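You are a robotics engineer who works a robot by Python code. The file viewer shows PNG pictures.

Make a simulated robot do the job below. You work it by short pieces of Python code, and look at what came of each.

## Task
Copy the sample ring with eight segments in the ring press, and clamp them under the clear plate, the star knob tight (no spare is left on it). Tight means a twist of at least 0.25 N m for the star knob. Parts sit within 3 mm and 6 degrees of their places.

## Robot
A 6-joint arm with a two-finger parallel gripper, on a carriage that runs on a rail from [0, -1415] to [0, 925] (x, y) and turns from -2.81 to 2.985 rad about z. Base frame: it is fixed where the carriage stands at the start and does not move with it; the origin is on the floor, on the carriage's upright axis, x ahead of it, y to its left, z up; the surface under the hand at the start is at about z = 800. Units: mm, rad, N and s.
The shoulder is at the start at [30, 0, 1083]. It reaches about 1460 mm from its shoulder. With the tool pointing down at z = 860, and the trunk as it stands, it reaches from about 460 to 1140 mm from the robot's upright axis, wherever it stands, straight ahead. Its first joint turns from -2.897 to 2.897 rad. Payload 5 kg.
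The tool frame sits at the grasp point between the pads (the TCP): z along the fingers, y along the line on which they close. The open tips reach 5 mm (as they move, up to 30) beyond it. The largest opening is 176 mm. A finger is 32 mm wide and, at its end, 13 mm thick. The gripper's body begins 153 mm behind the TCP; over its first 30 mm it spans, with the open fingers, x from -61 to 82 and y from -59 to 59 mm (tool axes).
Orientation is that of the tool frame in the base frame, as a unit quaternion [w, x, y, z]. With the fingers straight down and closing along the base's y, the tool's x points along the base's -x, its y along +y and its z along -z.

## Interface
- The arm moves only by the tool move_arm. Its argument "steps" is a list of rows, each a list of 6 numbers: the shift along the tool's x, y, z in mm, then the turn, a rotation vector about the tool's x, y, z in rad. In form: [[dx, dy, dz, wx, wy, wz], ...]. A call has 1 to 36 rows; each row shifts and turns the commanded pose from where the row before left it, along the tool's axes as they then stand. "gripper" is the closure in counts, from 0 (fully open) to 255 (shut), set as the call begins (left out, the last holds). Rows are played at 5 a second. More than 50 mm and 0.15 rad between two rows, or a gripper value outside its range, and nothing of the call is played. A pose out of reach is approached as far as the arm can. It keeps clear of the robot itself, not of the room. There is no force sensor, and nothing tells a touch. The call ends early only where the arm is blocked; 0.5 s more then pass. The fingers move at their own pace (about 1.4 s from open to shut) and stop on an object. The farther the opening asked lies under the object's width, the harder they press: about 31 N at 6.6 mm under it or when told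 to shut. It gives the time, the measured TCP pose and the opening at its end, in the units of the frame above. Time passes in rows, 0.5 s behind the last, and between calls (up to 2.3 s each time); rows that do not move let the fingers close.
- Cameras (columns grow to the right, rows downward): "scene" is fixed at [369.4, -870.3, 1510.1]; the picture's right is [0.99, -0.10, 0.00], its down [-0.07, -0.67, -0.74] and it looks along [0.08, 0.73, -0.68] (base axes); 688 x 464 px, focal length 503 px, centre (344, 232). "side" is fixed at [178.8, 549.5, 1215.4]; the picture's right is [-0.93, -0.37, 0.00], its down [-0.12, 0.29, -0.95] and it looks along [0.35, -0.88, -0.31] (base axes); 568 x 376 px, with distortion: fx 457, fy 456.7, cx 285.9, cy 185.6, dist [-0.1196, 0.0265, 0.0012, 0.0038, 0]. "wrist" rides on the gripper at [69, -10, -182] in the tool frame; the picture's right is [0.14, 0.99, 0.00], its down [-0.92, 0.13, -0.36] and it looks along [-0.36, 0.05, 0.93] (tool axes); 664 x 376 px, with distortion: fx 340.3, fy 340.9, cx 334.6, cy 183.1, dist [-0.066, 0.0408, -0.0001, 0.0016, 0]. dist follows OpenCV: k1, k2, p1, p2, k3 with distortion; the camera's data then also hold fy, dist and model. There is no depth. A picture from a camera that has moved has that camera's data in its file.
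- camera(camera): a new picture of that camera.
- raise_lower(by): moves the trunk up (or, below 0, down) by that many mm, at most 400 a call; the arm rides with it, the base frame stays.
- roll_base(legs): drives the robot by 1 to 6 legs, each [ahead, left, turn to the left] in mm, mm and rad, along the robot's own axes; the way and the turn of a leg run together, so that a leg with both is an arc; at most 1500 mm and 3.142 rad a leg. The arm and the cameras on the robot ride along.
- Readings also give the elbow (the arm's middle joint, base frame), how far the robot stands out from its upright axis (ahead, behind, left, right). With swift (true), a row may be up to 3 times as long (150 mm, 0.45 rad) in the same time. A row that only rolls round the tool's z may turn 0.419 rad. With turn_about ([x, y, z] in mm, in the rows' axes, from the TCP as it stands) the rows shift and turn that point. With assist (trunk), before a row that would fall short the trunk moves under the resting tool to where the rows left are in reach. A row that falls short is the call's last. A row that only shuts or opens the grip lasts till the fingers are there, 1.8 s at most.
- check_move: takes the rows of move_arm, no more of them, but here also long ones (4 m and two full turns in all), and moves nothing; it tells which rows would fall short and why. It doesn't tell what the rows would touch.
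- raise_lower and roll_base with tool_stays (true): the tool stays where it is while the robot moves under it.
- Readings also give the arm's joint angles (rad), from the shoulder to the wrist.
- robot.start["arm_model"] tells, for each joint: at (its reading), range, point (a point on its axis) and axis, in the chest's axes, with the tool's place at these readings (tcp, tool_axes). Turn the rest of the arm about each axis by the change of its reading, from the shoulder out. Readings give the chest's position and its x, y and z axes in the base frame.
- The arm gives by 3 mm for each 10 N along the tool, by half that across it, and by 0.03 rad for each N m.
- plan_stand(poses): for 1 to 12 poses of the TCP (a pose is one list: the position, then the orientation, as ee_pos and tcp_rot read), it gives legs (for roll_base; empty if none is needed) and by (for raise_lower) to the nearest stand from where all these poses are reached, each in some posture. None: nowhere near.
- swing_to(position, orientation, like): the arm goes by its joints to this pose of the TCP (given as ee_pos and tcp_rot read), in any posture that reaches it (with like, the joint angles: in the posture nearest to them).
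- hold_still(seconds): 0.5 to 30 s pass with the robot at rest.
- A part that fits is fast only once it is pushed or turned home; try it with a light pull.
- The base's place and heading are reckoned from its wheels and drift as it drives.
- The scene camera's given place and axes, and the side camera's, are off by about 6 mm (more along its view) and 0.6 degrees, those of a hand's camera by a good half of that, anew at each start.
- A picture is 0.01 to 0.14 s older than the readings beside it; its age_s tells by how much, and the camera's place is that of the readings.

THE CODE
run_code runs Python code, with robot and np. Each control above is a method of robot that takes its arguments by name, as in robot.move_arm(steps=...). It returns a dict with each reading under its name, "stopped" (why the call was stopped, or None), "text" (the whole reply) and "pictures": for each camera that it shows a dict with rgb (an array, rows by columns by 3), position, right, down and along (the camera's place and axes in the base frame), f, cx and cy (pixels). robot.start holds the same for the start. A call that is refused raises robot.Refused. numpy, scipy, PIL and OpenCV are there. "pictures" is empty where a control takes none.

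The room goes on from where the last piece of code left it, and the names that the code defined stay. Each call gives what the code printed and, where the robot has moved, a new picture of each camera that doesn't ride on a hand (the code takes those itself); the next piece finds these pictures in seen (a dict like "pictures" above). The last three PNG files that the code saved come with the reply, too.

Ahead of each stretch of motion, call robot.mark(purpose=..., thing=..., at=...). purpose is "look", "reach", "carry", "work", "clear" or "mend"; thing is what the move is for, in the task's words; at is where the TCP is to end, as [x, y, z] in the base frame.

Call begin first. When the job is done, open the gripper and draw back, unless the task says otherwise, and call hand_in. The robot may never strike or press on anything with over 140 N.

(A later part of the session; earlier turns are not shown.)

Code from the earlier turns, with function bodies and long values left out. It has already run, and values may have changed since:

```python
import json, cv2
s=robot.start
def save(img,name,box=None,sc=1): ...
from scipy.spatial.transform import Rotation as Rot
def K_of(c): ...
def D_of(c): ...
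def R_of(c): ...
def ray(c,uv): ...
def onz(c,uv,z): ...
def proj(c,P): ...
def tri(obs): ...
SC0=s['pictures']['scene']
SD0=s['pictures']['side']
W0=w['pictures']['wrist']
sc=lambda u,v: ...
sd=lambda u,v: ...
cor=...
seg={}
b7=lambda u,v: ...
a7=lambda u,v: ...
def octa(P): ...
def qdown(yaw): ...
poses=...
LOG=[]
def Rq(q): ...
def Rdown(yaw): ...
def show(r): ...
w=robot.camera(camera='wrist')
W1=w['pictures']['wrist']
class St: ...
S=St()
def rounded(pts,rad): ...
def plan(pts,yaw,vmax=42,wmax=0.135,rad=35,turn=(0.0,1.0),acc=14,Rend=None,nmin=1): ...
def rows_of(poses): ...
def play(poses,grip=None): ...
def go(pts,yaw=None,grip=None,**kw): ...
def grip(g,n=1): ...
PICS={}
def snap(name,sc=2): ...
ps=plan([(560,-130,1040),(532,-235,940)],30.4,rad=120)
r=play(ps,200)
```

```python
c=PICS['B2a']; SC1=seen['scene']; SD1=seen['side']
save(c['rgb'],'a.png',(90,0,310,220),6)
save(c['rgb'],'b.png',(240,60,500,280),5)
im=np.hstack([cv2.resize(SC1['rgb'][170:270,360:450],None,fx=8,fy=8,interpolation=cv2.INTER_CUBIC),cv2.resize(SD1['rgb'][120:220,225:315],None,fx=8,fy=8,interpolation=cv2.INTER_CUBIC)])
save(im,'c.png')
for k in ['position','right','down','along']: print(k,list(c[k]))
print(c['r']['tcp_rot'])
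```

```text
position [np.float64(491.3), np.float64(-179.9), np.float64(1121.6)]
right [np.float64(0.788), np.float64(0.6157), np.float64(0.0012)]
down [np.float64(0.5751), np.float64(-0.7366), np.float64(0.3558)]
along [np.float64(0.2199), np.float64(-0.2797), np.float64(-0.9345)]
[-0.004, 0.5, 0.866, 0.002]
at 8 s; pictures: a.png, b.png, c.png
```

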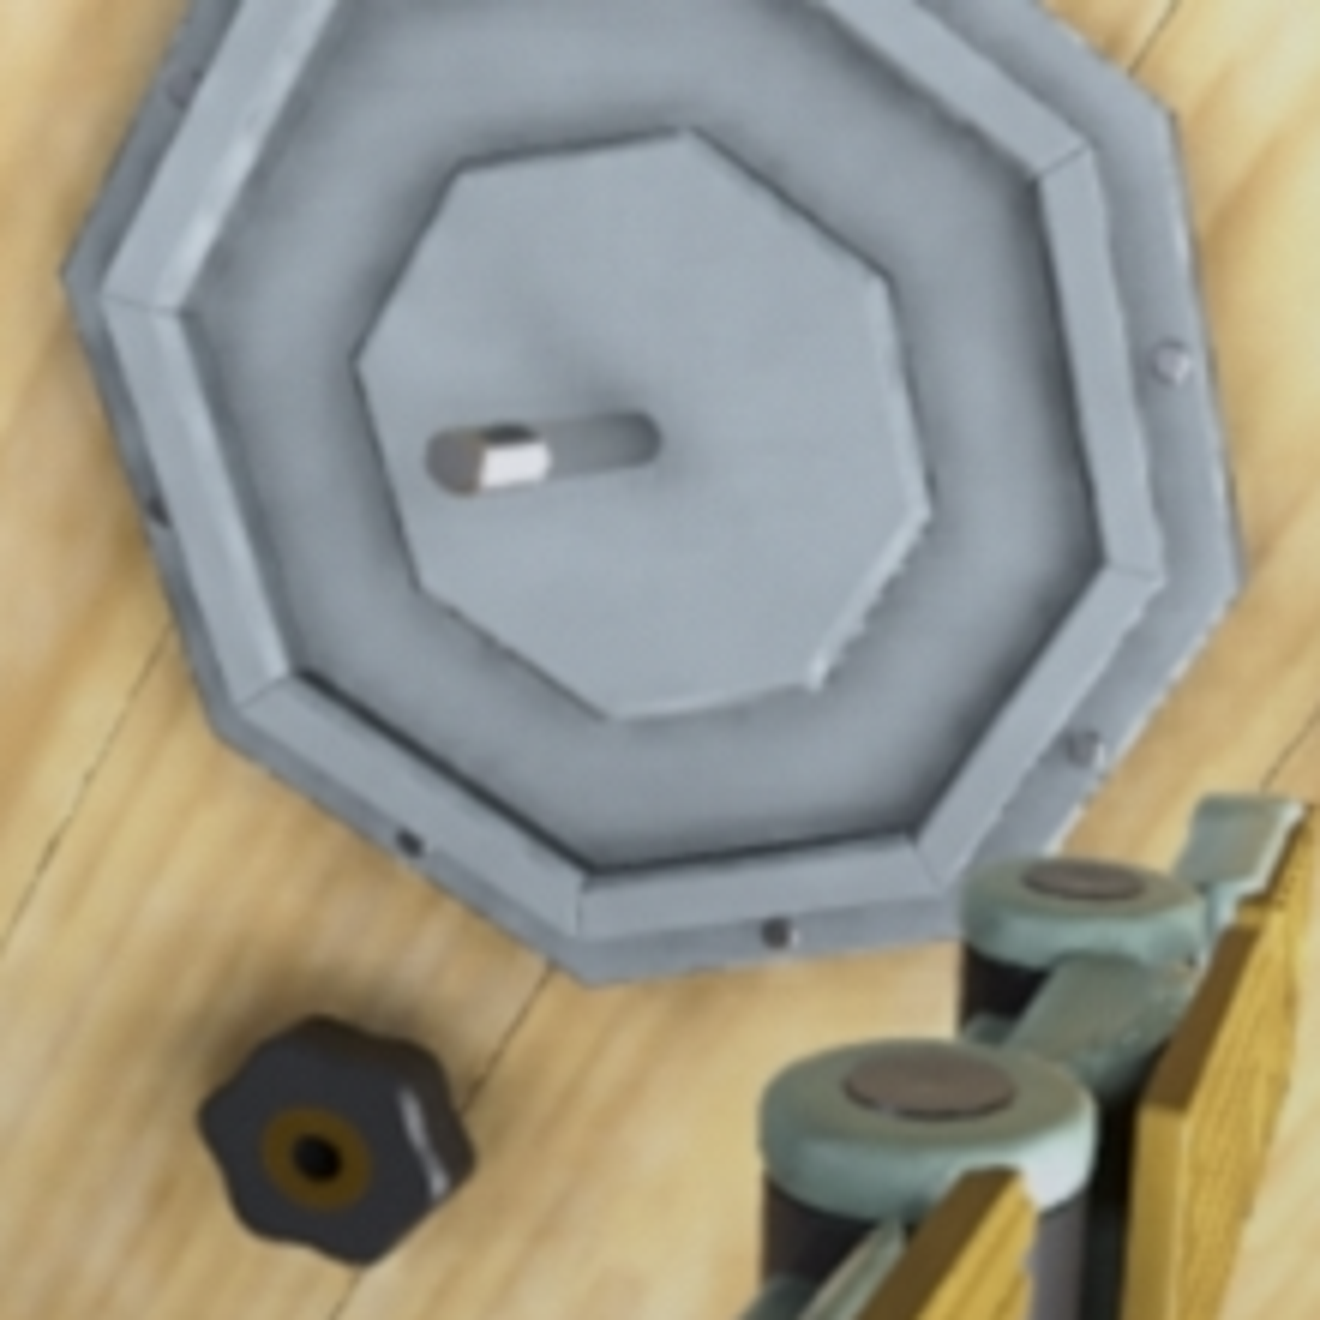

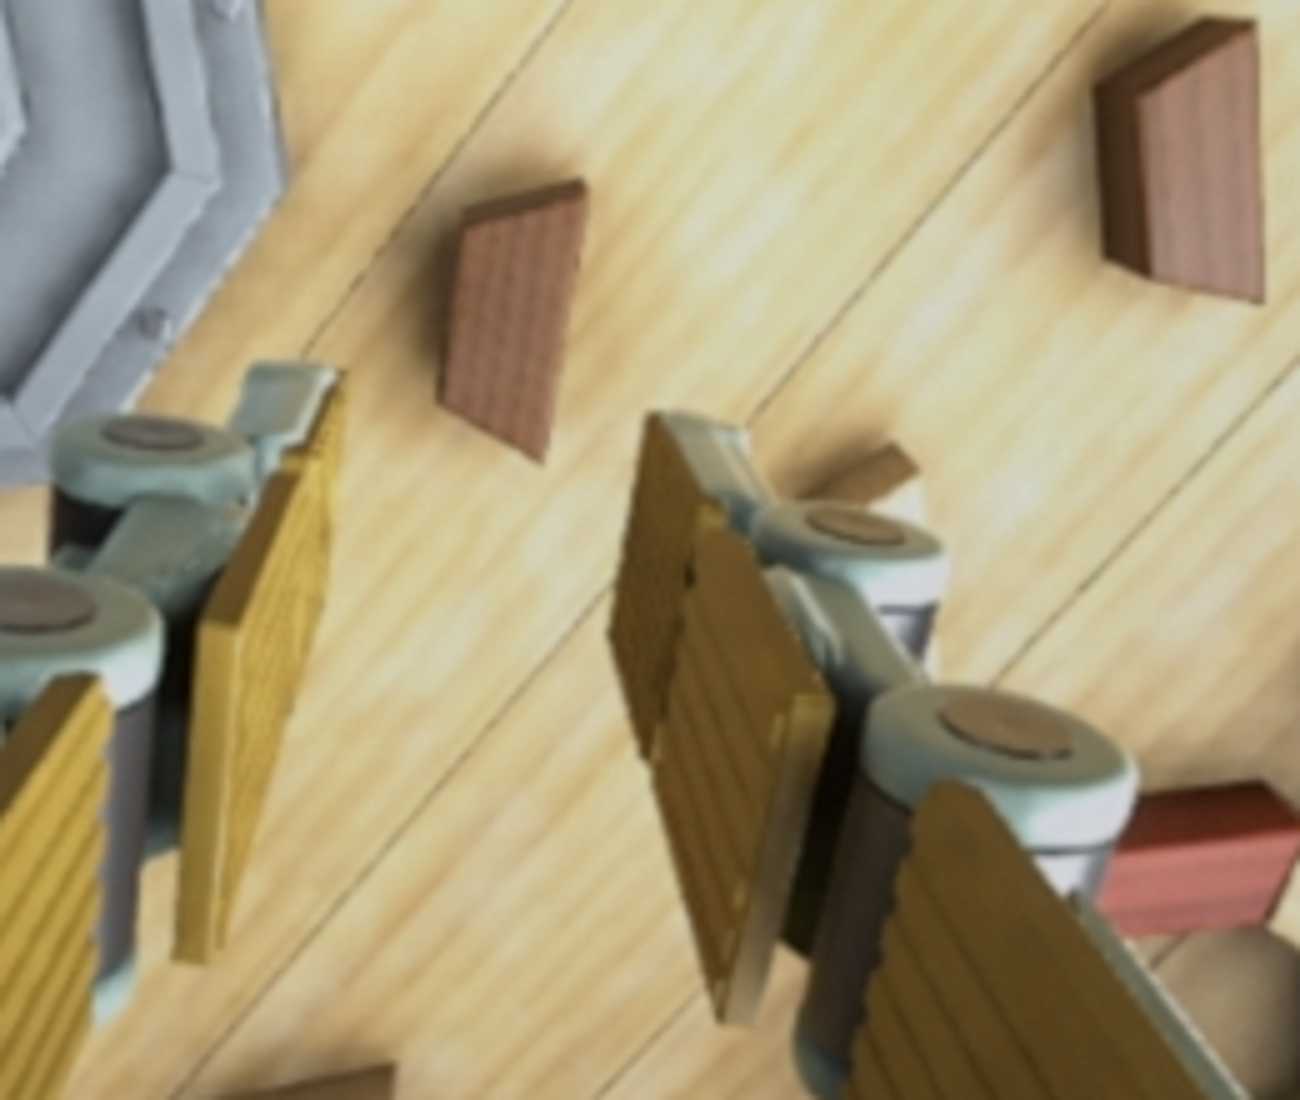

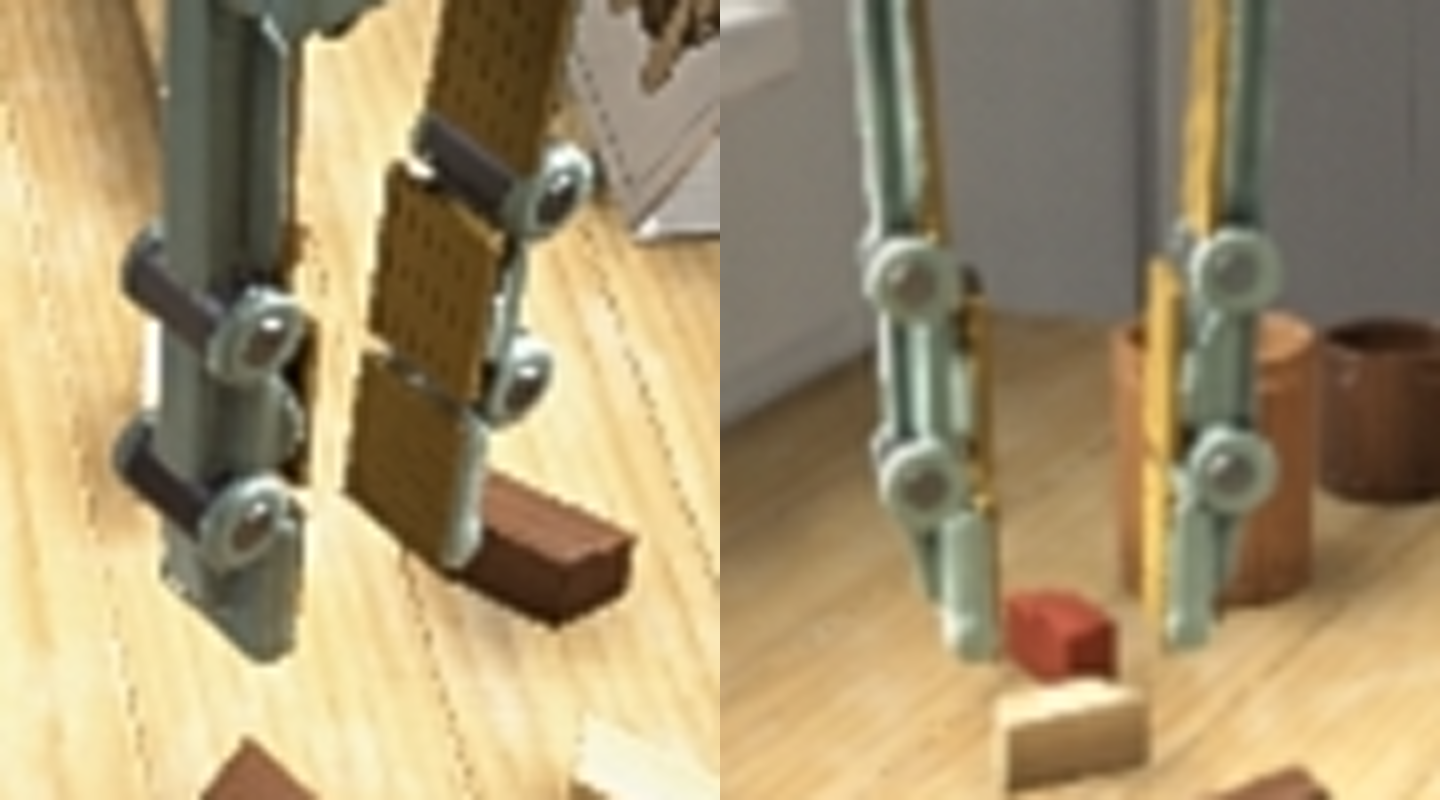

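```python
from scipy.ndimage import map_coordinates, gaussian_filter
T8=np.tan(np.pi/8)
# nominal hand-eye from the readings
def toolpose(c):
    return np.array(c['r']['ee_pos'],float),Rq(c['r']['tcp_rot'])
p,R=toolpose(c); print('cam in tool',R.T@(c['position']-p),(R_of(c)@R).round(4))
for cc,rr in [(W0,s),(W1,None)]:
    if rr: print(Rq(rr['tcp_rot']).T@(cc['position']-rr['ee_pos']))
a6=lambda u,v:np.array([90+(u+.5)/6-.5,(v+.5)/6-.5])
b5=lambda u,v:np.array([240+(u+.5)/5-.5,60+(v+.5)/5-.5])
w2=lambda u,v:np.array([(u+.5)/2-.5,(v+.5)/2-.5])
for n,a,b,d in [('rod base',(275,458),(939,412),a6(636,439)),('rod top',(275,368),(940,308),a6(458,462)),('knob',(336,696),(977,314),a6(316,1158))]:
    print(n,tri([(SC0,sc(*a)),(SD0,sd(*b)),(c,d)]))
for a,d in zip(cor['B2'],[(586,193),(543,464),(441,402),(463,226)]):
    print(tri([(SC0,sc(*a)),(c,b5(*d))]))
for a,d in zip(cor['B1'],[(1255,25),(1265,303),(1150,277),(1140,98)]):
    print(tri([(SC0,sc(*a)),(c,b5(*d))]))
for a,d in zip([(1255,25),(1265,303),(1150,277),(1140,98)],[(366,150),(311,200),(294,170),(333,144)]):
    print('w-w',tri([(W1,w2(*d)),(c,b5(*a))]))
# fingertips in the tool frame
p,R=toolpose(c); g=38.3
for uv,y in [((345,371),-g/2),((648,412),g/2),((610,635),g/2)]:
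    d=R.T@ray(c,b5(*uv))[0]; o=R.T@(c['position']-p)
    print('by y',o+d*(y-o[1])/d[1],'by x',o+d*((16 if uv[1]<500 else -16)-o[0])/d[0])
c8a=lambda u,v:np.array([360+(u+.5)/8-.5,170+(v+.5)/8-.5]); c8b=lambda u,v:np.array([225+(u-720+.5)/8-.5,120+(v+.5)/8-.5])
for uv in [(998,660),(1145,645),(945,658),(1210,648),(880,482),(1277,467),(865,277),(1283,267),(920,482),(1232,467)]:
    d=R.T@ray(SD1,c8b(*uv))[0]; o=R.T@(SD1['position']-p); print(uv,o+d*(16-o[0])/d[0])
```

```text
cam in tool [  68.09   -8.61 -182.39] [[ 0.14  0.99 -0.  ]
 [-0.92  0.13 -0.36]
 [-0.36  0.05  0.93]]
[  69.3   -9.5 -182.7]
rod base (array([ 402.67, -270.79,  811.8 ]), [array([-0.4, -1.6]), array([-0.9,  1.7]), array([-3.7,  3.4])])
rod top (array([ 403.58, -269.53,  869.6 ]), [array([-0.6, -1.5]), array([-0.8,  1.6]), array([-3.3,  3.9])])
knob (array([ 417.4 , -402.44,  813.71]), [array([-0.1, -1. ]), array([-0.5,  1.4]), array([-3. ,  2.4])])
(array([ 531.13, -197.11,  803.06]), [array([-0.,  0.]), array([0.1, 0.1])])
(array([ 556.  , -241.57,  805.46]), [array([ 0.3, -0.1]), array([-0.4, -0.4])])
(array([ 533.68, -244.34,  803.92]), [array([ 0.1, -0. ]), array([-0.2, -0.2])])
(array([ 516.82, -215.66,  803.6 ]), [array([ 0., -0.]), array([-0., -0.])])
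(array([607.86, -98.53, 798.68]), [array([ 0.1, -0. ]), array([-0.3, -0.2])])
(array([ 644.98, -132.8 ,  800.06]), [array([ 0.6, -0.3]), array([-1.2, -0.8])])
(array([ 623.81, -143.18,  800.99]), [array([ 0.5, -0.2]), array([-1. , -0.7])])
(array([ 599.68, -121.19,  800.84]), [array([ 0.2, -0.1]), array([-0.3, -0.3])])
w-w (array([ 601.67, -101.04,  810.92]), [array([-0.6,  1.4]), array([-1.2, -2.1])])
w-w (array([ 637.14, -135.31,  818.97]), [array([-0.1,  0.1]), array([-0.1, -0.2])])
w-w (array([ 617.68, -145.39,  819.81]), [array([ 0.2, -0.3]), array([0.3, 0.5])])
w-w (array([ 598.04, -122.99,  809.51]), [array([ 0.3, -0.6]), array([0.5, 0.9])])
by y [ 10.52 -19.15  56.09] by x [ 16.   -18.15  33.41]
by y [20.21 19.15 16.29] by x [16.   21.59 33.76]
by y [-7.96 19.15 14.12] by x [-16.    22.09  34.91]
(998, 660) [16.   17.42 33.08]
(1145, 645) [ 16.   -18.88  31.07]
(945, 658) [16.   30.4  31.88]
(1210, 648) [ 16.   -35.01  32.69]
(880, 482) [ 16.    44.95 -13.75]
(1277, 467) [ 16.   -51.57 -13.17]
(865, 277) [ 16.    47.07 -64.46]
(1283, 267) [ 16.   -52.83 -63.13]
(920, 482) [ 16.    35.34 -13.31]
(1232, 467) [ 16.   -40.5  -13.66]
at 8 s; pictures: none, as the robot has not moved
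```

```python
HE_R=R_of(c)@Rq(c['r']['tcp_rot'])   # rows: camera axes in tool axes
HE_R=R_of(W0)@Rdown(np.pi/2)
HE_p=np.array([69.3,-9.5,-182.7])
print(HE_R.round(4).tolist())
def tool_of(c):
    Rt=R_of(c).T@HE_R
    return np.array(c['position'])-Rt@HE_p, Rt
print(tool_of(c)[0],tool_of(W1)[0])
PAR={}; PRI={}
def addp(k,v,sig=None,mean=None):
    PAR[k]=np.array(v,float)
    if sig is not None: PRI[k]=(np.array(v if mean is None else mean,float),np.broadcast_to(np.array(sig,float),np.shape(v)).copy())
dg=np.pi/180
addp('he',np.zeros(6),[3,3,3,.4*dg,.4*dg,.4*dg]); addp('c_scene',np.zeros(6),[8,8,8,.7*dg,.7*dg,.7*dg]); addp('c_side',np.zeros(6),[8,8,8,.7*dg,.7*dg,.7*dg])
addp('zt',[792.],10); addp('dim',[61.,40.5,23.],3)
addp('press',[403,-275,-0.7*dg],[20,20,.1]); addp('pdim',[83,73,64,40,15,21,21,58+21,4.],[5,5,5,5,5,5,5,8,1]) # a_base,a_rimout,a_rimin,a_isl,h_floor,h_rim,h_isl,h_rod,r_rod
addp('ring',[751.5,-277.7,0],[20,20,.1])
for n in seg: addp(n,seg[n],[20,20,.2])
def cam(c,P=None):
    P=P or PAR; o=dict(c)
    if c['kind']=='wrist':
        p,R=tool_true(c,P); h=P['he']
        Rc=HE_R@Rot.from_rotvec(h[3:]).as_matrix().T@R.T; o['position']=p+R@(HE_p+h[:3])
    else:
        h=P['c_'+c['kind']]; Rc=R_of(c)@Rot.from_rotvec(h[3:]).as_matrix().T; o['position']=c['position']+h[:3]
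    o['right'],o['down'],o['along']=Rc; return o
def tool_true(c,P=None):
    P=P or PAR
    if 'tp' not in c: c['tp']=tool_of(c)
    p,R=c['tp']; e=P.get('e_'+c['name'],np.zeros(6))
    return p+e[:3],Rot.from_rotvec(e[3:]).as_matrix()@R
def trap(cx,cy,a,ro,ri):
    n=np.array([np.cos(a),np.sin(a)]);t=np.array([-n[1],n[0]]);c=np.array([cx,cy])
    return np.array([c+ro*n-ro*T8*t,c+ro*n+ro*T8*t,c+ri*n+ri*T8*t,c+ri*n-ri*T8*t])
def segpoly(q,dim):
    m=(dim[0]+dim[1])/2; return trap(q[0]-m*np.cos(q[2]),q[1]-m*np.sin(q[2]),q[2],dim[0],dim[1])
def ngon(cx,cy,a,ap,n=8):
    t=a+np.pi/n+np.arange(n)*2*np.pi/n; r=ap/np.cos(np.pi/n); return np.c_[cx+r*np.cos(t),cy+r*np.sin(t)]
def prism(poly,z0,z1): 
    n=len(poly); return np.r_[np.c_[poly,np.full(n,z0)],np.c_[poly,np.full(n,z1)]]
def solids(c,P):
    """name -> (vertices, edge filter)"""
    o={}; zt=P['zt'][0]; d=P['dim']; q=P['press']; e=P['pdim']
    for n,(key,where) in c['segs'].items():
        if where=='table': o[n]=(prism(segpoly(P[key],d),zt,zt+d[2]),'all')
        elif where=='press': o[n]=(prism(segpoly(P[key],d),zt+e[4],zt+e[4]+d[2]),'all')
        elif where=='hand':
            p,R=tool_true(c,P); h=P[key]   # x,y,z of the top face's middle in the tool, rotvec
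            V=prism(segpoly([0,0,0],d),-d[2],0)@(Rot.from_rotvec(h[3:]).as_matrix()@c['flip']).T+h[:3]
            o[n]=(V@R.T+p,'all')
    o['base']=(prism(ngon(*q,e[0]),zt,zt+e[4]),'all')
    o['isl']=(prism(ngon(*q,e[3]),zt+e[4],zt+e[6]),'top')
    for k in range(8):
        o['rim%d'%k]=(prism(trap(q[0],q[1],q[2]+k*np.pi/4,e[1],e[2]),zt+e[4],zt+e[5]),'rim')
        g=P['ring']; o['ring%d'%k]=(prism(trap(g[0],g[1],g[2]+k*np.pi/4,d[0],d[1]),zt,zt+d[2]),'ring')
    o['rod']=(prism(ngon(q[0],q[1],0,e[8],24),zt+e[6],zt+e[7]),'rod')
    for f in c.get('extra',[]): o.update(f(c,P))
    return o
def planes(V):
    n=len(V)//2; ce=V.mean(0); N=[];D=[]
    fs=[(i,(i+1)%n,n+i) for i in range(n)]+[(0,n//3,2*n//3),(n,n+n//3,n+2*n//3)]
    for a,b,cc in fs:
        v=np.cross(V[b]-V[a],V[cc]-V[a]); v/=np.linalg.norm(v)
        if v@(V[a]-ce)<0: v=-v
        N.append(v);D.append(v@V[a])
    return np.array(N),np.array(D)
def occluded(o,X,N,D,shrink=0.15):
    d=X-o; den=d@N.T; num=(D-shrink)-N@o
    with np.errstate(divide='ignore',invalid='ignore'): t=num/den
    t0=np.where(den<0,t,-np.inf).max(1); t1=np.where(den>0,t,np.inf).min(1)
    return (t0<t1)&(t0<1)&(t1>0)
def finger_boxes(g,tip=32.5):
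    B=[]
    for sg in(-1,1):
        for x,y0,y1,z0,z1 in[(17,-0.5,14,tip-36,tip+.5),(17,-0.5,24,-60,tip-24),(24,3,34,-27,0),(24,5,37,-77,-50),(17,3,36,-150,-60)]:
            B.append(np.array([[a,sg*(g/2+b),z] for a in(-x,x) for b in(y0,y1) for z in(z0,z1)]))
    return B
def mask_of(c):
    H,W=c['rgb'].shape[:2]; m=np.zeros((H,W),np.uint8); k=cam(c)
    if c['kind']=='wrist':
        p,R=tool_true(c)
        if c['g']>150:
            m[125:,:190]=1; m[165:,465:]=1
        else:
            for b in finger_boxes(c['g']):
                cv2.fillConvexPoly(m,cv2.convexHull(np.clip(proj(k,b@R.T+p),-2000,2000).astype(np.int32)),1)
        cv2.fillConvexPoly(m,np.array([[0,302],[664,368],[664,380],[0,380]]),1); m[283:320,:72]=1
    elif 'hand' in c:
        p,R=c['hand']
        for b in finger_boxes(c['g'])+[np.array([[x,y,z] for x in(-65,85) for y in(-62,62) for z in(-150,-450)])]:
            cv2.fillConvexPoly(m,cv2.convexHull(np.clip(proj(k,b@R.T+p),-2000,2000).astype(np.int32)),1)
    return cv2.dilate(m,np.ones((3,3),np.uint8))
def samples(c,only=None,step=3.0):
    k=cam(c); o=k['position']; so=solids(c,PAR); pl={n:planes(v[0]) for n,v in so.items()}
    m=mask_of(c); H,W=m.shape; out=[]
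    for nm,(V,kind) in so.items():
        if kind=='none' or (only and not any(nm.startswith(x) for x in only)): continue
        n=len(V)//2; N,D=pl[nm]; f=(N@o-D)/np.linalg.norm(o-V.mean(0)); fr=f>0
        E=[]
        for i in range(n):
            j=(i+1)%n
            if kind=='rim' and i in(1,3): continue
            if kind=='ring' and i==3: continue
            if fr[n+1] or fr[i]: E.append((n+i,n+j))
            if kind in('all','ring','cyl') and fr[i] and not(kind=='ring' and i==1):
                a=proj(k,V[[i,j,n+i]]); t=a[1]-a[0]
                if abs(t[0]*(a[2]-a[0])[1]-t[1]*(a[2]-a[0])[0])/np.linalg.norm(t)>3.0: E.append((i,j))
                elif E and E[-1]==(n+i,n+j): E.pop()
            if kind in('all','rod','cyl') and fr[i]!=fr[i-1]: E.append((i,n+i))
        for i,j in E:
            a,b=proj(k,V[[i,j]]); L=np.linalg.norm(b-a)
            if not(-50<a[0]<W+50 and -50<a[1]<H+50) and not(-50<b[0]<W+50 and -50<b[1]<H+50): continue
            if (V[i]-o)@k['along']<0.45*np.linalg.norm(V[i]-o): continue
            if n>8 and j-i!=n: ts=np.array([.5])
            elif L<5: continue
            else: ts=np.linspace(2.0/L,1-2.0/L,max(1,int((L-4)/step)+1)) if L>7 else np.array([.5])
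            for t in ts: out.append((nm,i,j,t))
    if not out: return []
    X=np.array([so[n][0][i]*(1-t)+so[n][0][j]*t for n,i,j,t in out]); ok=np.ones(len(X),bool)
    for nm,(N,D) in pl.items(): ok&=~occluded(o,X,N,D)
    U=proj(k,X); ok&=(U[:,0]>3)&(U[:,0]<W-4)&(U[:,1]>3)&(U[:,1]<H-4)
    Ui=np.clip(U.round().astype(int),0,[W-1,H-1]); ok&=m[Ui[:,1],Ui[:,0]]==0
    return [x for x,y in zip(out,ok) if y]
def measure(c,rng,only=None):
    sm=samples(c,only)
    if not sm: return None
    k=cam(c); so=solids(c,PAR)
    A=np.array([so[n][0][i] for n,i,j,t in sm]);B=np.array([so[n][0][j] for n,i,j,t in sm]);t=np.array([x[3] for x in sm])[:,None]
    U=proj(k,A*(1-t)+B*t); Tn=proj(k,A*(1-t-.01)+B*(t+.01))-U; Tn/=np.linalg.norm(Tn,axis=1)[:,None]; Nn=np.c_[-Tn[:,1],Tn[:,0]]
    if 'lin' not in c: c['lin']=[gaussian_filter(c['rgb'][...,i].astype(float),0.5) for i in range(3)]
    ss=np.arange(-rng-1,rng+1.01,0.25); G=U[:,None,None,:]+ss[None,:,None,None]*Nn[:,None,None,:]+np.array([-1,0,1.])[None,None,:,None]*Tn[:,None,None,:]
    I=np.stack([map_coordinates(ch,[G[...,1],G[...,0]],order=3,mode='nearest').mean(2) for ch in c['lin']],-1)
    g=np.linalg.norm(I[:,4:]-I[:,:-4],axis=2); s2=ss[2:-2]
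    pk=np.zeros_like(g,bool); pk[:,1:-1]=(g[:,1:-1]>=g[:,:-2])&(g[:,1:-1]>g[:,2:])
    scv=np.where(pk,g*np.exp(-(s2/rng)**2*1.0),0); b=np.clip(scv.argmax(1),1,len(s2)-2); ii=np.arange(len(b))
    den=g[ii,b-1]-2*g[ii,b]+g[ii,b+1]; off=s2[b]+0.25*np.where(den<0,0.5*(g[ii,b-1]-g[ii,b+1])/np.minimum(den,-1e-9),0)
    ok=(scv.max(1)>0)&(g[ii,b]>7); wt=np.clip(g[ii,b]/25,0.3,1)
    names=list(so); st=np.cumsum([0]+[len(so[n][0]) for n in names]); base=dict(zip(names,st))
    return dict(c=c,I=np.array([base[n]+i for n,i,j,_ in sm])[ok],J=np.array([base[n]+j for n,i,j,_ in sm])[ok],t=t[ok],M=(U+off[:,None]*Nn)[ok],N=Nn[ok],w=wt[ok],nm=np.array([x[0] for x in sm])[ok])
def edge_res(m,P):
    V=np.concatenate([v[0] for v in solids(m['c'],P).values()])
    return ((proj(cam(m['c'],P),V[m['I']]*(1-m['t'])+V[m['J']]*m['t'])-m['M'])*m['N']).sum(1)
PTS=[]  # (picture, function(P)->3D point, uv, sigma)
def fit(pics,keys,rngs=(4,2.5,1.5),only=None,sig=0.6,verbose=True,its=3):
    keys=[k for k in keys if k in PAR]; sz=[PAR[k].size for k in keys]; ix=np.cumsum([0]+sz)
    def un(x):
        P=dict(PAR)
        for k,a,b in zip(keys,ix,ix[1:]): P[k]=x[a:b]
        return P
    names={c['name'] for c in pics}
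    for rng in rngs:
        ms=[m for m in(measure(c,rng,only) for c in pics) if m] if rng else []
        pts=[q for q in PTS if q[0]['name'] in names]
        def rest(P):
            return np.concatenate([np.zeros(0)]+[(proj(cam(c,P),f(P))-uv)/sg for c,f,uv,sg in pts]+[(P[k]-PRI[k][0])/PRI[k][1] for k in keys if k in PRI])
        x=np.concatenate([PAR[k] for k in keys])
        for it in range(its):
            P=un(x); r0=[edge_res(m,P) for m in ms]; q0=rest(P)
            Js=[np.zeros((len(r),len(x))) for r in r0]; Jq=np.zeros((len(q0),len(x)))
            for k,a,b in zip(keys,ix,ix[1:]):
                for i in range(a,b):
                    y=x.copy(); y[i]+=1e-4; Q=un(y); Jq[:,i]=(rest(Q)-q0)/1e-4
                    for m,r,J in zip(ms,r0,Js):
                        cc=m['c']
                        if k.startswith('e_') and k!='e_'+cc['name']: continue
                        if k.startswith('c_') and k!='c_'+cc['kind']: continue
                        J[:,i]=(edge_res(m,Q)-r)/1e-4
            dx=np.zeros(len(x))
            for _ in range(6):
                Hh=Jq.T@Jq; gg=Jq.T@q0
                for m,r,J in zip(ms,r0,Js):
                    e=r+J@dx; w=(m['w']/sig)**2/(1+(e/max(0.4,rng/4))**2); Hh=Hh+J.T@(J*w[:,None]); gg=gg+J.T@(w*r)
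                dx=-np.linalg.solve(Hh+1e-9*np.eye(len(x)),gg)
            x=x+dx
            if rng and it>=0 and np.abs(dx).max()<3: break
        PAR.update({k:v.copy() for k,v in un(x).items() if k in keys})
    sd=np.sqrt(np.diag(np.linalg.inv(Hh)))
    if verbose:
        for m in ms:
            e=edge_res(m,PAR); print(m['c']['name'],len(e),'med %.2f'%np.median(np.abs(e)),end='; ')
        print()
    return {k:sd[a:b] for k,a,b in zip(keys,ix,ix[1:])}
def pr(k,sd=None):
    v=PAR[k].copy(); e=None if sd is None or k not in sd else sd[k].copy()
    sl=slice(3,6) if len(v)==6 else (slice(2,3) if len(v)==3 and k!='dim' else slice(0,0))
    v[sl]/=dg
    if e is not None: e[sl]/=dg
    print(k,v,'' if e is None else '+-'+str(e))
def overlay(c,name,box=None,sc=2,only=None):
    H,W=c['rgb'].shape[:2]; box=box or (0,0,W,H)
    im=cv2.resize(np.ascontiguousarray(c['rgb'][box[1]:box[3],box[0]:box[2]]),None,fx=sc,fy=sc,interpolation=cv2.INTER_CUBIC)
    so=solids(c,PAR); k=cam(c); sm=samples(c,only,step=2.0)
    if sm:
        U=proj(k,np.array([so[n][0][i]*(1-t)+so[n][0][j]*t for n,i,j,t in sm]))
        for u in U: cv2.circle(im,tuple(int(round(x*16)) for x in((u-box[:2]+.5)*sc-.5)),16 if sc>2.5 else 10,(0,255,0),-1,cv2.LINE_AA,4)
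    if name: save(im,name)
    return im
SEGS={n:(n,'table') for n in seg}
def reg(c,name,kind,g=None):
    c['name']=name;c['kind']=kind;c['segs']=dict(SEGS);c['g']=g
    if kind=='wrist': addp('e_'+name,np.zeros(6),[.4,.4,.4,.1*dg,.1*dg,.1*dg])
    return c
SC0=reg(dict(SC0),'SC0','scene');SD0=reg(dict(SD0),'SD0','side');W1=reg(dict(W1),'W1','wrist',176);c=reg(c,'B2a','wrist',38.3)
rodb=lambda P:np.r_[P['press'][:2],P['zt'][0]+P['pdim'][6]]; rodt=lambda P:np.r_[P['press'][:2],P['zt'][0]+P['pdim'][7]]
def corner(n,i,top=1): return lambda P:np.r_[segpoly(P[n],P['dim'])[i],P['zt'][0]+top*P['dim'][2]]
def add_corners(pic,n,uvs,sg=0.7):
    k=cam(pic); U=np.array([proj(k,corner(n,i)(PAR)) for i in range(4)]); uvs=np.array(uvs); U=U-U.mean(0)+uvs.mean(0)
    for uv in uvs: PTS.append((pic,corner(n,int(np.linalg.norm(U-uv,axis=1).argmin())),uv,sg))
PTS[:]=[(SC0,rodb,sc(275,455),.7),(SC0,rodt,sc(275,368),.7),(SD0,rodb,sd(939,412),.7),(SD0,rodt,sd(940,308),.7),(c,rodb,a6(636,439),.7),(c,rodt,a6(458,462),.7)]
for n in cor: add_corners(SC0,n,[sc(*a) for a in cor[n]])
add_corners(c,'B2',[b5(*a) for a in[(586,193),(543,464),(441,402),(463,226)]]); add_corners(c,'B1',[b5(*a) for a in[(1255,25),(1265,303),(1150,277),(1140,98)]])
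add_corners(c,'R1',[w2(*a) for a in[(1250,177),(1306,250),(1256,270),(1222,218)]]); add_corners(c,'L2',[w2(*a) for a in[(1068,374),(1118,402),(1108,441),(1032,403)]])
add_corners(W1,'B1',[w2(*a) for a in[(366,150),(311,200),(294,170),(333,144)]]); add_corners(W1,'R1',[w2(*a) for a in[(447,316),(438,377),(408,364),(414,322)]],1.2)
add_corners(SD0,'L1',[sd(*a) for a in[(503,577),(578,530),(540,524),(482,560)]]); add_corners(SD0,'B1',[sd(*a) for a in[(405,441),(440,481),(473,469),(449,439)]])
add_corners(SD0,'B2',[sd(*a) for a in[(649,385),(658,427),(699,420),(689,389)]])
keys=['he','c_scene','c_side','zt','dim','press','pdim','ring','e_W1','e_B2a']+list(seg)
sdv=fit([SC0,SD0,W1,c],keys,rngs=(0,))
for k in keys: pr(k,sdv)
overlay(c,'a.png'); overlay(SC0,'b.png',(260,180,580,464),4); overlay(SD0,'c.png',(100,140,440,376),4);
```

```text
[[0.1387, 0.9903, 0.0], [-0.9234, 0.1293, -0.3614], [-0.3579, 0.0501, 0.9324]]
[ 533.7  -234.14  938.48] [ 612.71  109.96 1104.36]

he [-2.03 -1.46  0.01  0.04  0.16  0.16] +-[2.1  1.93 2.69 0.18 0.26 0.28]
c_scene [ 2.31  4.13 -1.16  0.21 -0.1   0.33] +-[5.22 5.59 5.67 0.3  0.31 0.28]
c_side [ 2.28  6.07  1.45  0.19 -0.18 -0.14] +-[5.64 4.93 5.5  0.32 0.35 0.35]
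zt [791.93] +-[4.02]
dim [59.94 39.78 22.5 ] +-[0.48 0.4  2.42]
press [ 403.62 -266.91   -0.7 ] +-[1.68 1.91 5.73]
pdim [83.   73.   64.   40.   15.   21.   22.37 79.02  4.  ] +-[5.   5.   5.   5.   5.   5.   2.57 2.58 1.  ]
ring [ 751.5 -277.7    0. ] +-[20.   20.    5.73]
e_W1 [-0.03 -0.    0.03  0.01  0.03  0.04] +-[0.4 0.4 0.4 0.1 0.1 0.1]
e_B2a [ 0.01 -0.07 -0.03 -0.01 -0.   -0.05] +-[0.4 0.4 0.4 0.1 0.1 0.1]
L1 [533.85 -66.33 166.87] +-[1.98 1.95 1.36]
B1 [ 613.54 -128.68   47.7 ] +-[2.18 1.85 0.63]
R1 [734.26 -55.73  84.25] +-[2.76 2.33 0.7 ]
L2 [ 738.4  -163.72  -77.98] +-[2.95 2.4  0.84]
B2 [ 532.18 -225.23   29.99] +-[1.97 1.89 0.72]
L3 [ 622.57 -224.61   46.96] +-[2.42 2.3  2.03]
B3 [ 527.24 -353.47  -23.2 ] +-[2.27 2.48 1.51]
L4 [ 613.75 -404.34  141.39] +-[2.74 2.85 1.42]
R2 [ 645.43 -480.7    45.47] +-[3.12 3.25 1.51]
R3 [ 430.45 -506.43  135.11] +-[2.52 3.09 1.3 ]
at 8 s; pictures: a.png, b.png, c.png
```

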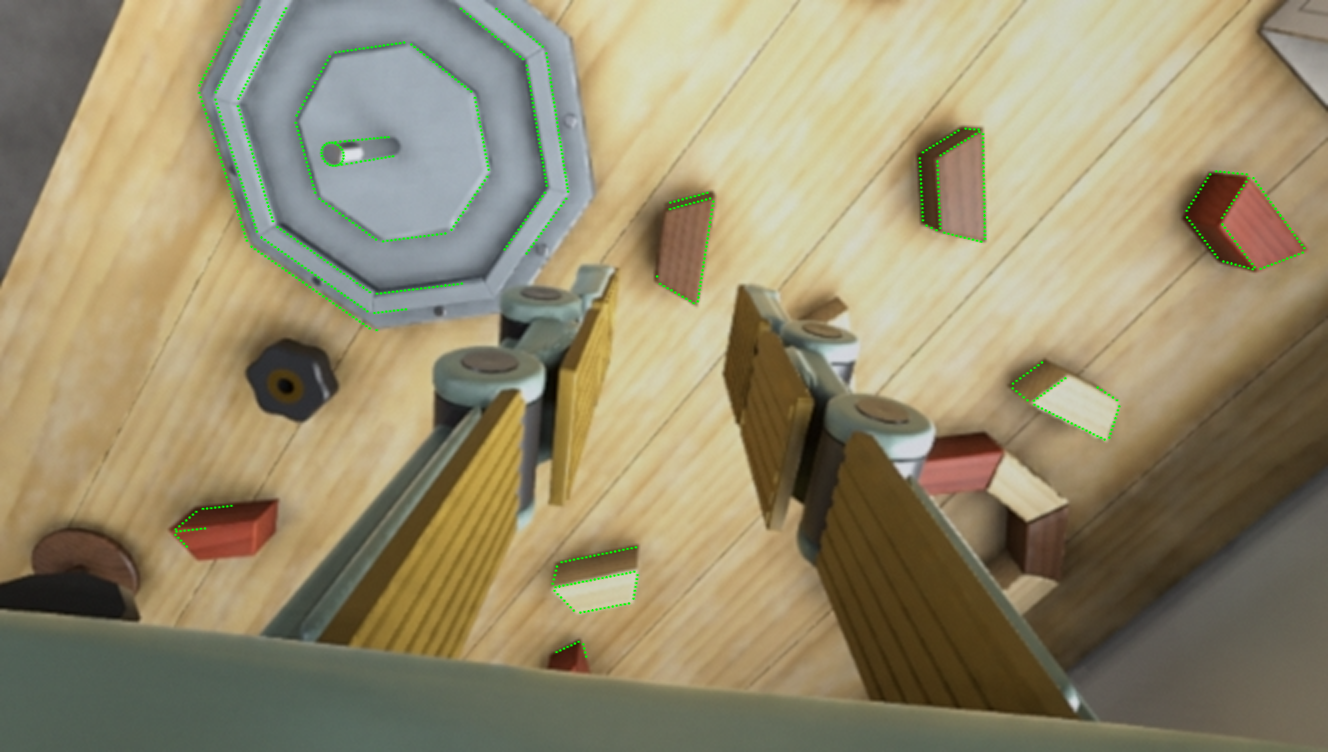

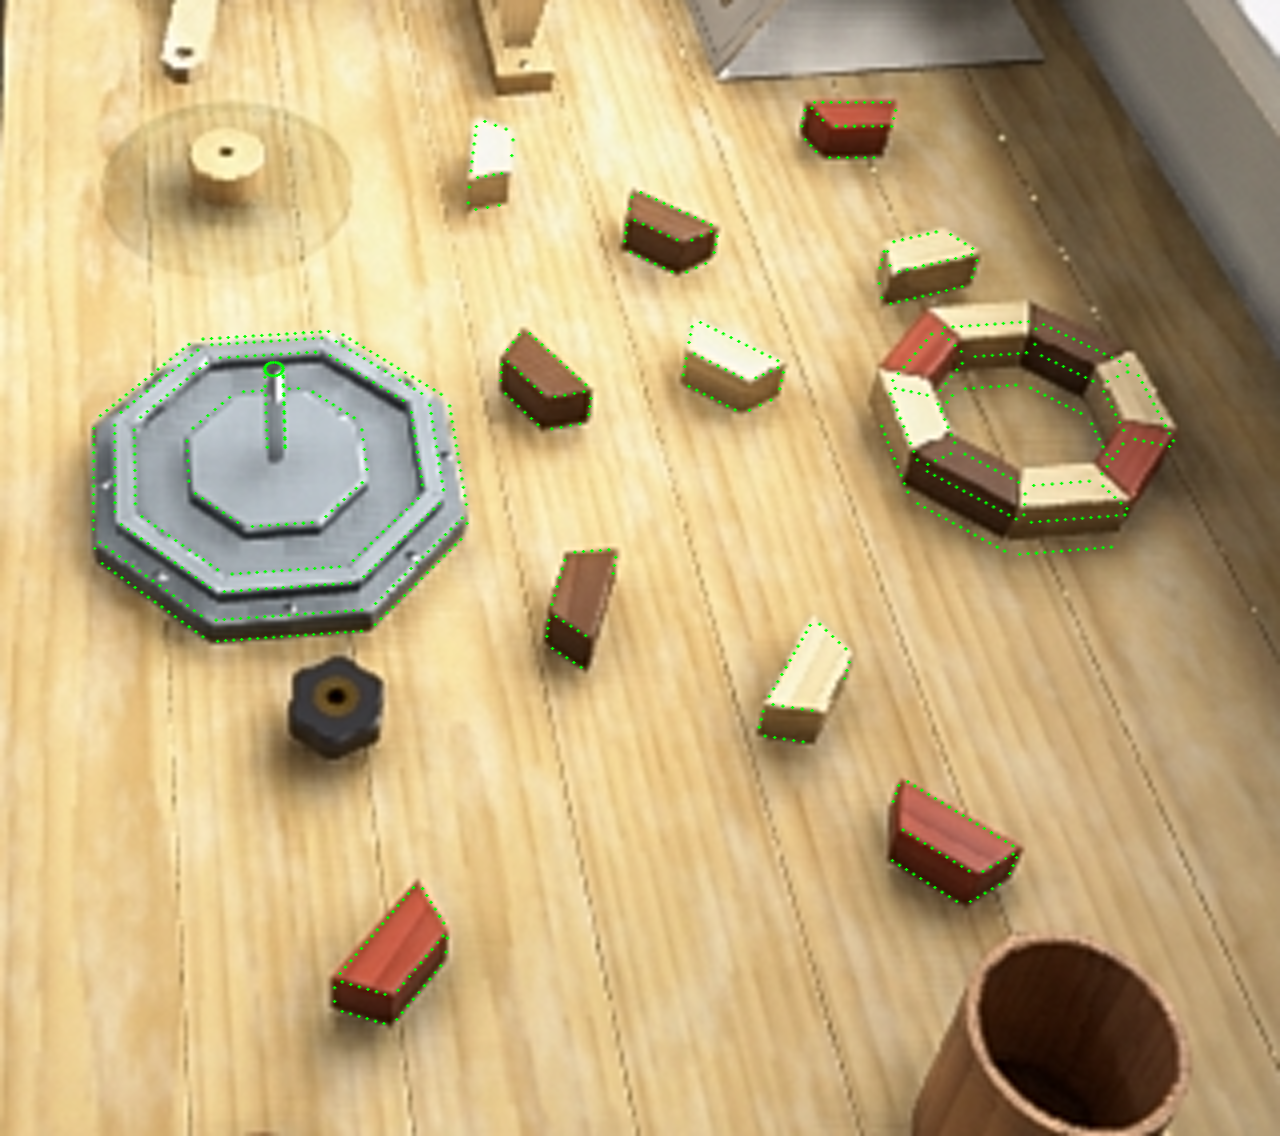

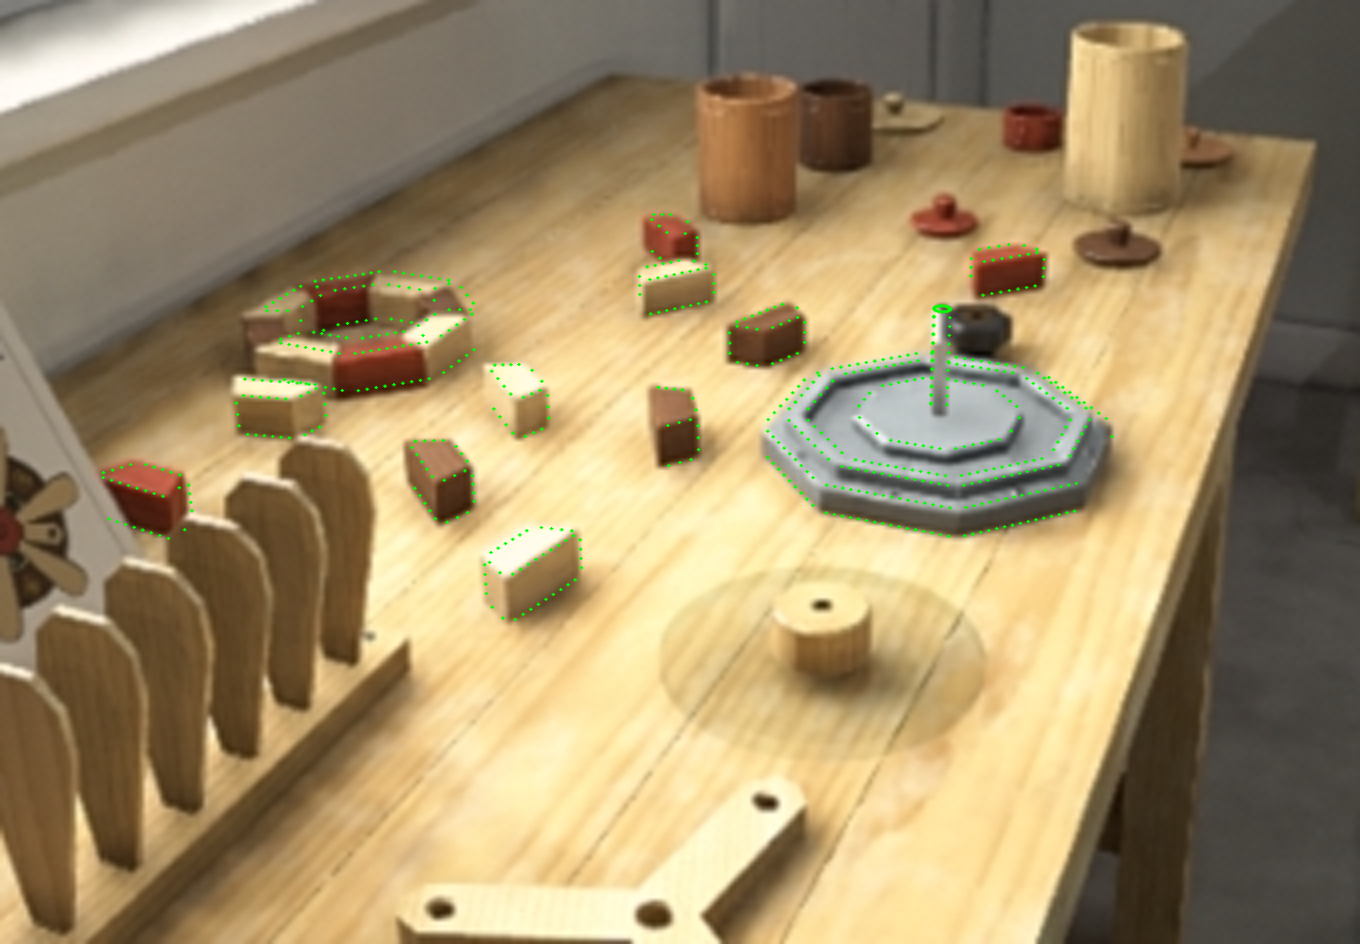

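```python
PAR['ring']=np.array([752.,-266,0]); PRI['ring']=(PAR['ring'].copy(),np.array([20,20,.1]))
PAR['pdim']=np.array([82,72,64,39.5,13,21,20,78,4.])
SC1=reg(dict(SC1),'SC1','scene',38.3); SD1=reg(dict(SD1),'SD1','side',38.3)
addp('tip',[31.,16.,0.],[3,.7,1.])  # tip z, half width, gap correction
def tippt(pic,sx,sy,dy=0): 
    def f(P):
        p,R=tool_true(pic,P); t=P['tip']; return p+R@np.array([sx*t[1],sy*(pic['g']/2+t[2]+dy),t[0]])
    return f
c=PICS['B2a']
PTS[:]=[q for q in PTS if q[0] is not SC0 and q[0] is not SD0 and False]
PTS+= [(c,tippt(c,1,-1),b5(345,371),.5),(c,tippt(c,1,1),b5(648,412),.5),(c,tippt(c,-1,1),b5(610,635),.5)]
PTS+= [(SD1,tippt(c,1,1),c8b(998,660),.5),(SD1,tippt(c,1,-1),c8b(1150,650),.5),(SC1,tippt(c,1,1),c8a(346,490),.5),(SC1,tippt(c,-1,1),c8a(446,566),.5)]
SC1['segs']={};SD1['segs']={}
_measure=measure
def measure(c,rng,only=None): return None if c.get('noedge') else _measure(c,rng,only)
SC1['noedge']=SD1['noedge']=True
keys=['he','c_scene','c_side','zt','dim','press','pdim','ring','e_W1','e_B2a','tip']+list(seg)
import time; t0=time.time()
sdv=fit([SC0,SD0,W1,c,SC1,SD1],keys,rngs=(2.5,2,1.5,1.2))
print(time.time()-t0)
for k in keys: pr(k,sdv)
for q in PTS: print(q[0]['name'],proj(cam(q[0]),q[1](PAR))-q[2])
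overlay(c,'a.png',(90,0,310,220),6); overlay(SC0,'b.png',(270,240,410,380),8); overlay(SD0,'c.png',(270,200,400,290),10);
```

```text
SC0 750 med 0.21; SD0 488 med 0.16; W1 202 med 0.24; B2a 734 med 0.21; 
5.6160666942596436
he [-2.61 -1.66 -1.53 -0.2   0.15  0.05] +-[0.5  0.4  1.97 0.08 0.1  0.14]
c_scene [ 3.1  10.8  -4.45  0.23 -0.19  0.27] +-[2.07 1.88 2.46 0.08 0.08 0.14]
c_side [ 3.   -0.5  -3.55 -0.11 -0.32  0.02] +-[2.19 1.83 2.26 0.06 0.05 0.15]
zt [795.8] +-[2.08]
dim [61.23 40.08 22.98] +-[0.17 0.15 0.14]
press [ 405.75 -266.26    0.05] +-[0.58 0.59 0.19]
pdim [82.67 72.39 62.81 39.13 12.73 20.71 18.93 79.49  3.61] +-[0.21 0.18 0.17 0.11 0.23 0.21 0.26 0.32 0.08]
ring [ 751.49 -266.09    0.16] +-[0.71 0.79 0.28]
e_W1 [ 0.04  0.01  0.16 -0.02 -0.02  0.05] +-[0.39 0.39 0.38 0.08 0.09 0.08]
e_B2a [-0.06 -0.08 -0.14  0.05 -0.02 -0.04] +-[0.39 0.39 0.38 0.09 0.08 0.08]
tip [31.73 15.78 39.91] +-[ 1.98  0.2  11.27]
L1 [534.6  -66.4  169.58] +-[0.5  0.46 0.9 ]
B1 [ 613.66 -128.79   48.56] +-[0.48 0.44 0.38]
R1 [734.71 -56.44  86.75] +-[0.66 0.62 0.35]
L2 [ 737.67 -163.59  -78.12] +-[0.65 0.64 0.55]
B2 [ 533.28 -224.71   29.47] +-[0.47 0.47 0.43]
L3 [ 622.68 -223.75   47.48] +-[0.56 0.57 0.83]
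B3 [ 528.34 -351.66  -23.96] +-[0.69 0.79 1.06]
L4 [ 613.96 -401.9   142.49] +-[0.75 0.79 0.52]
R2 [ 645.7  -478.02   48.17] +-[0.95 0.97 0.96]
R3 [ 431.98 -502.64  134.36] +-[0.98 1.   0.67]
B2a [0.53 0.11]
B2a [0.54 0.11]
B2a [0.11 0.23]
SD1 [ 0.25 -0.33]
SD1 [ 1.38 -0.11]
SC1 [-0.54  0.15]
SC1 [-1.2   0.65]
at 8 s; pictures: a.png, b.png, c.png
```

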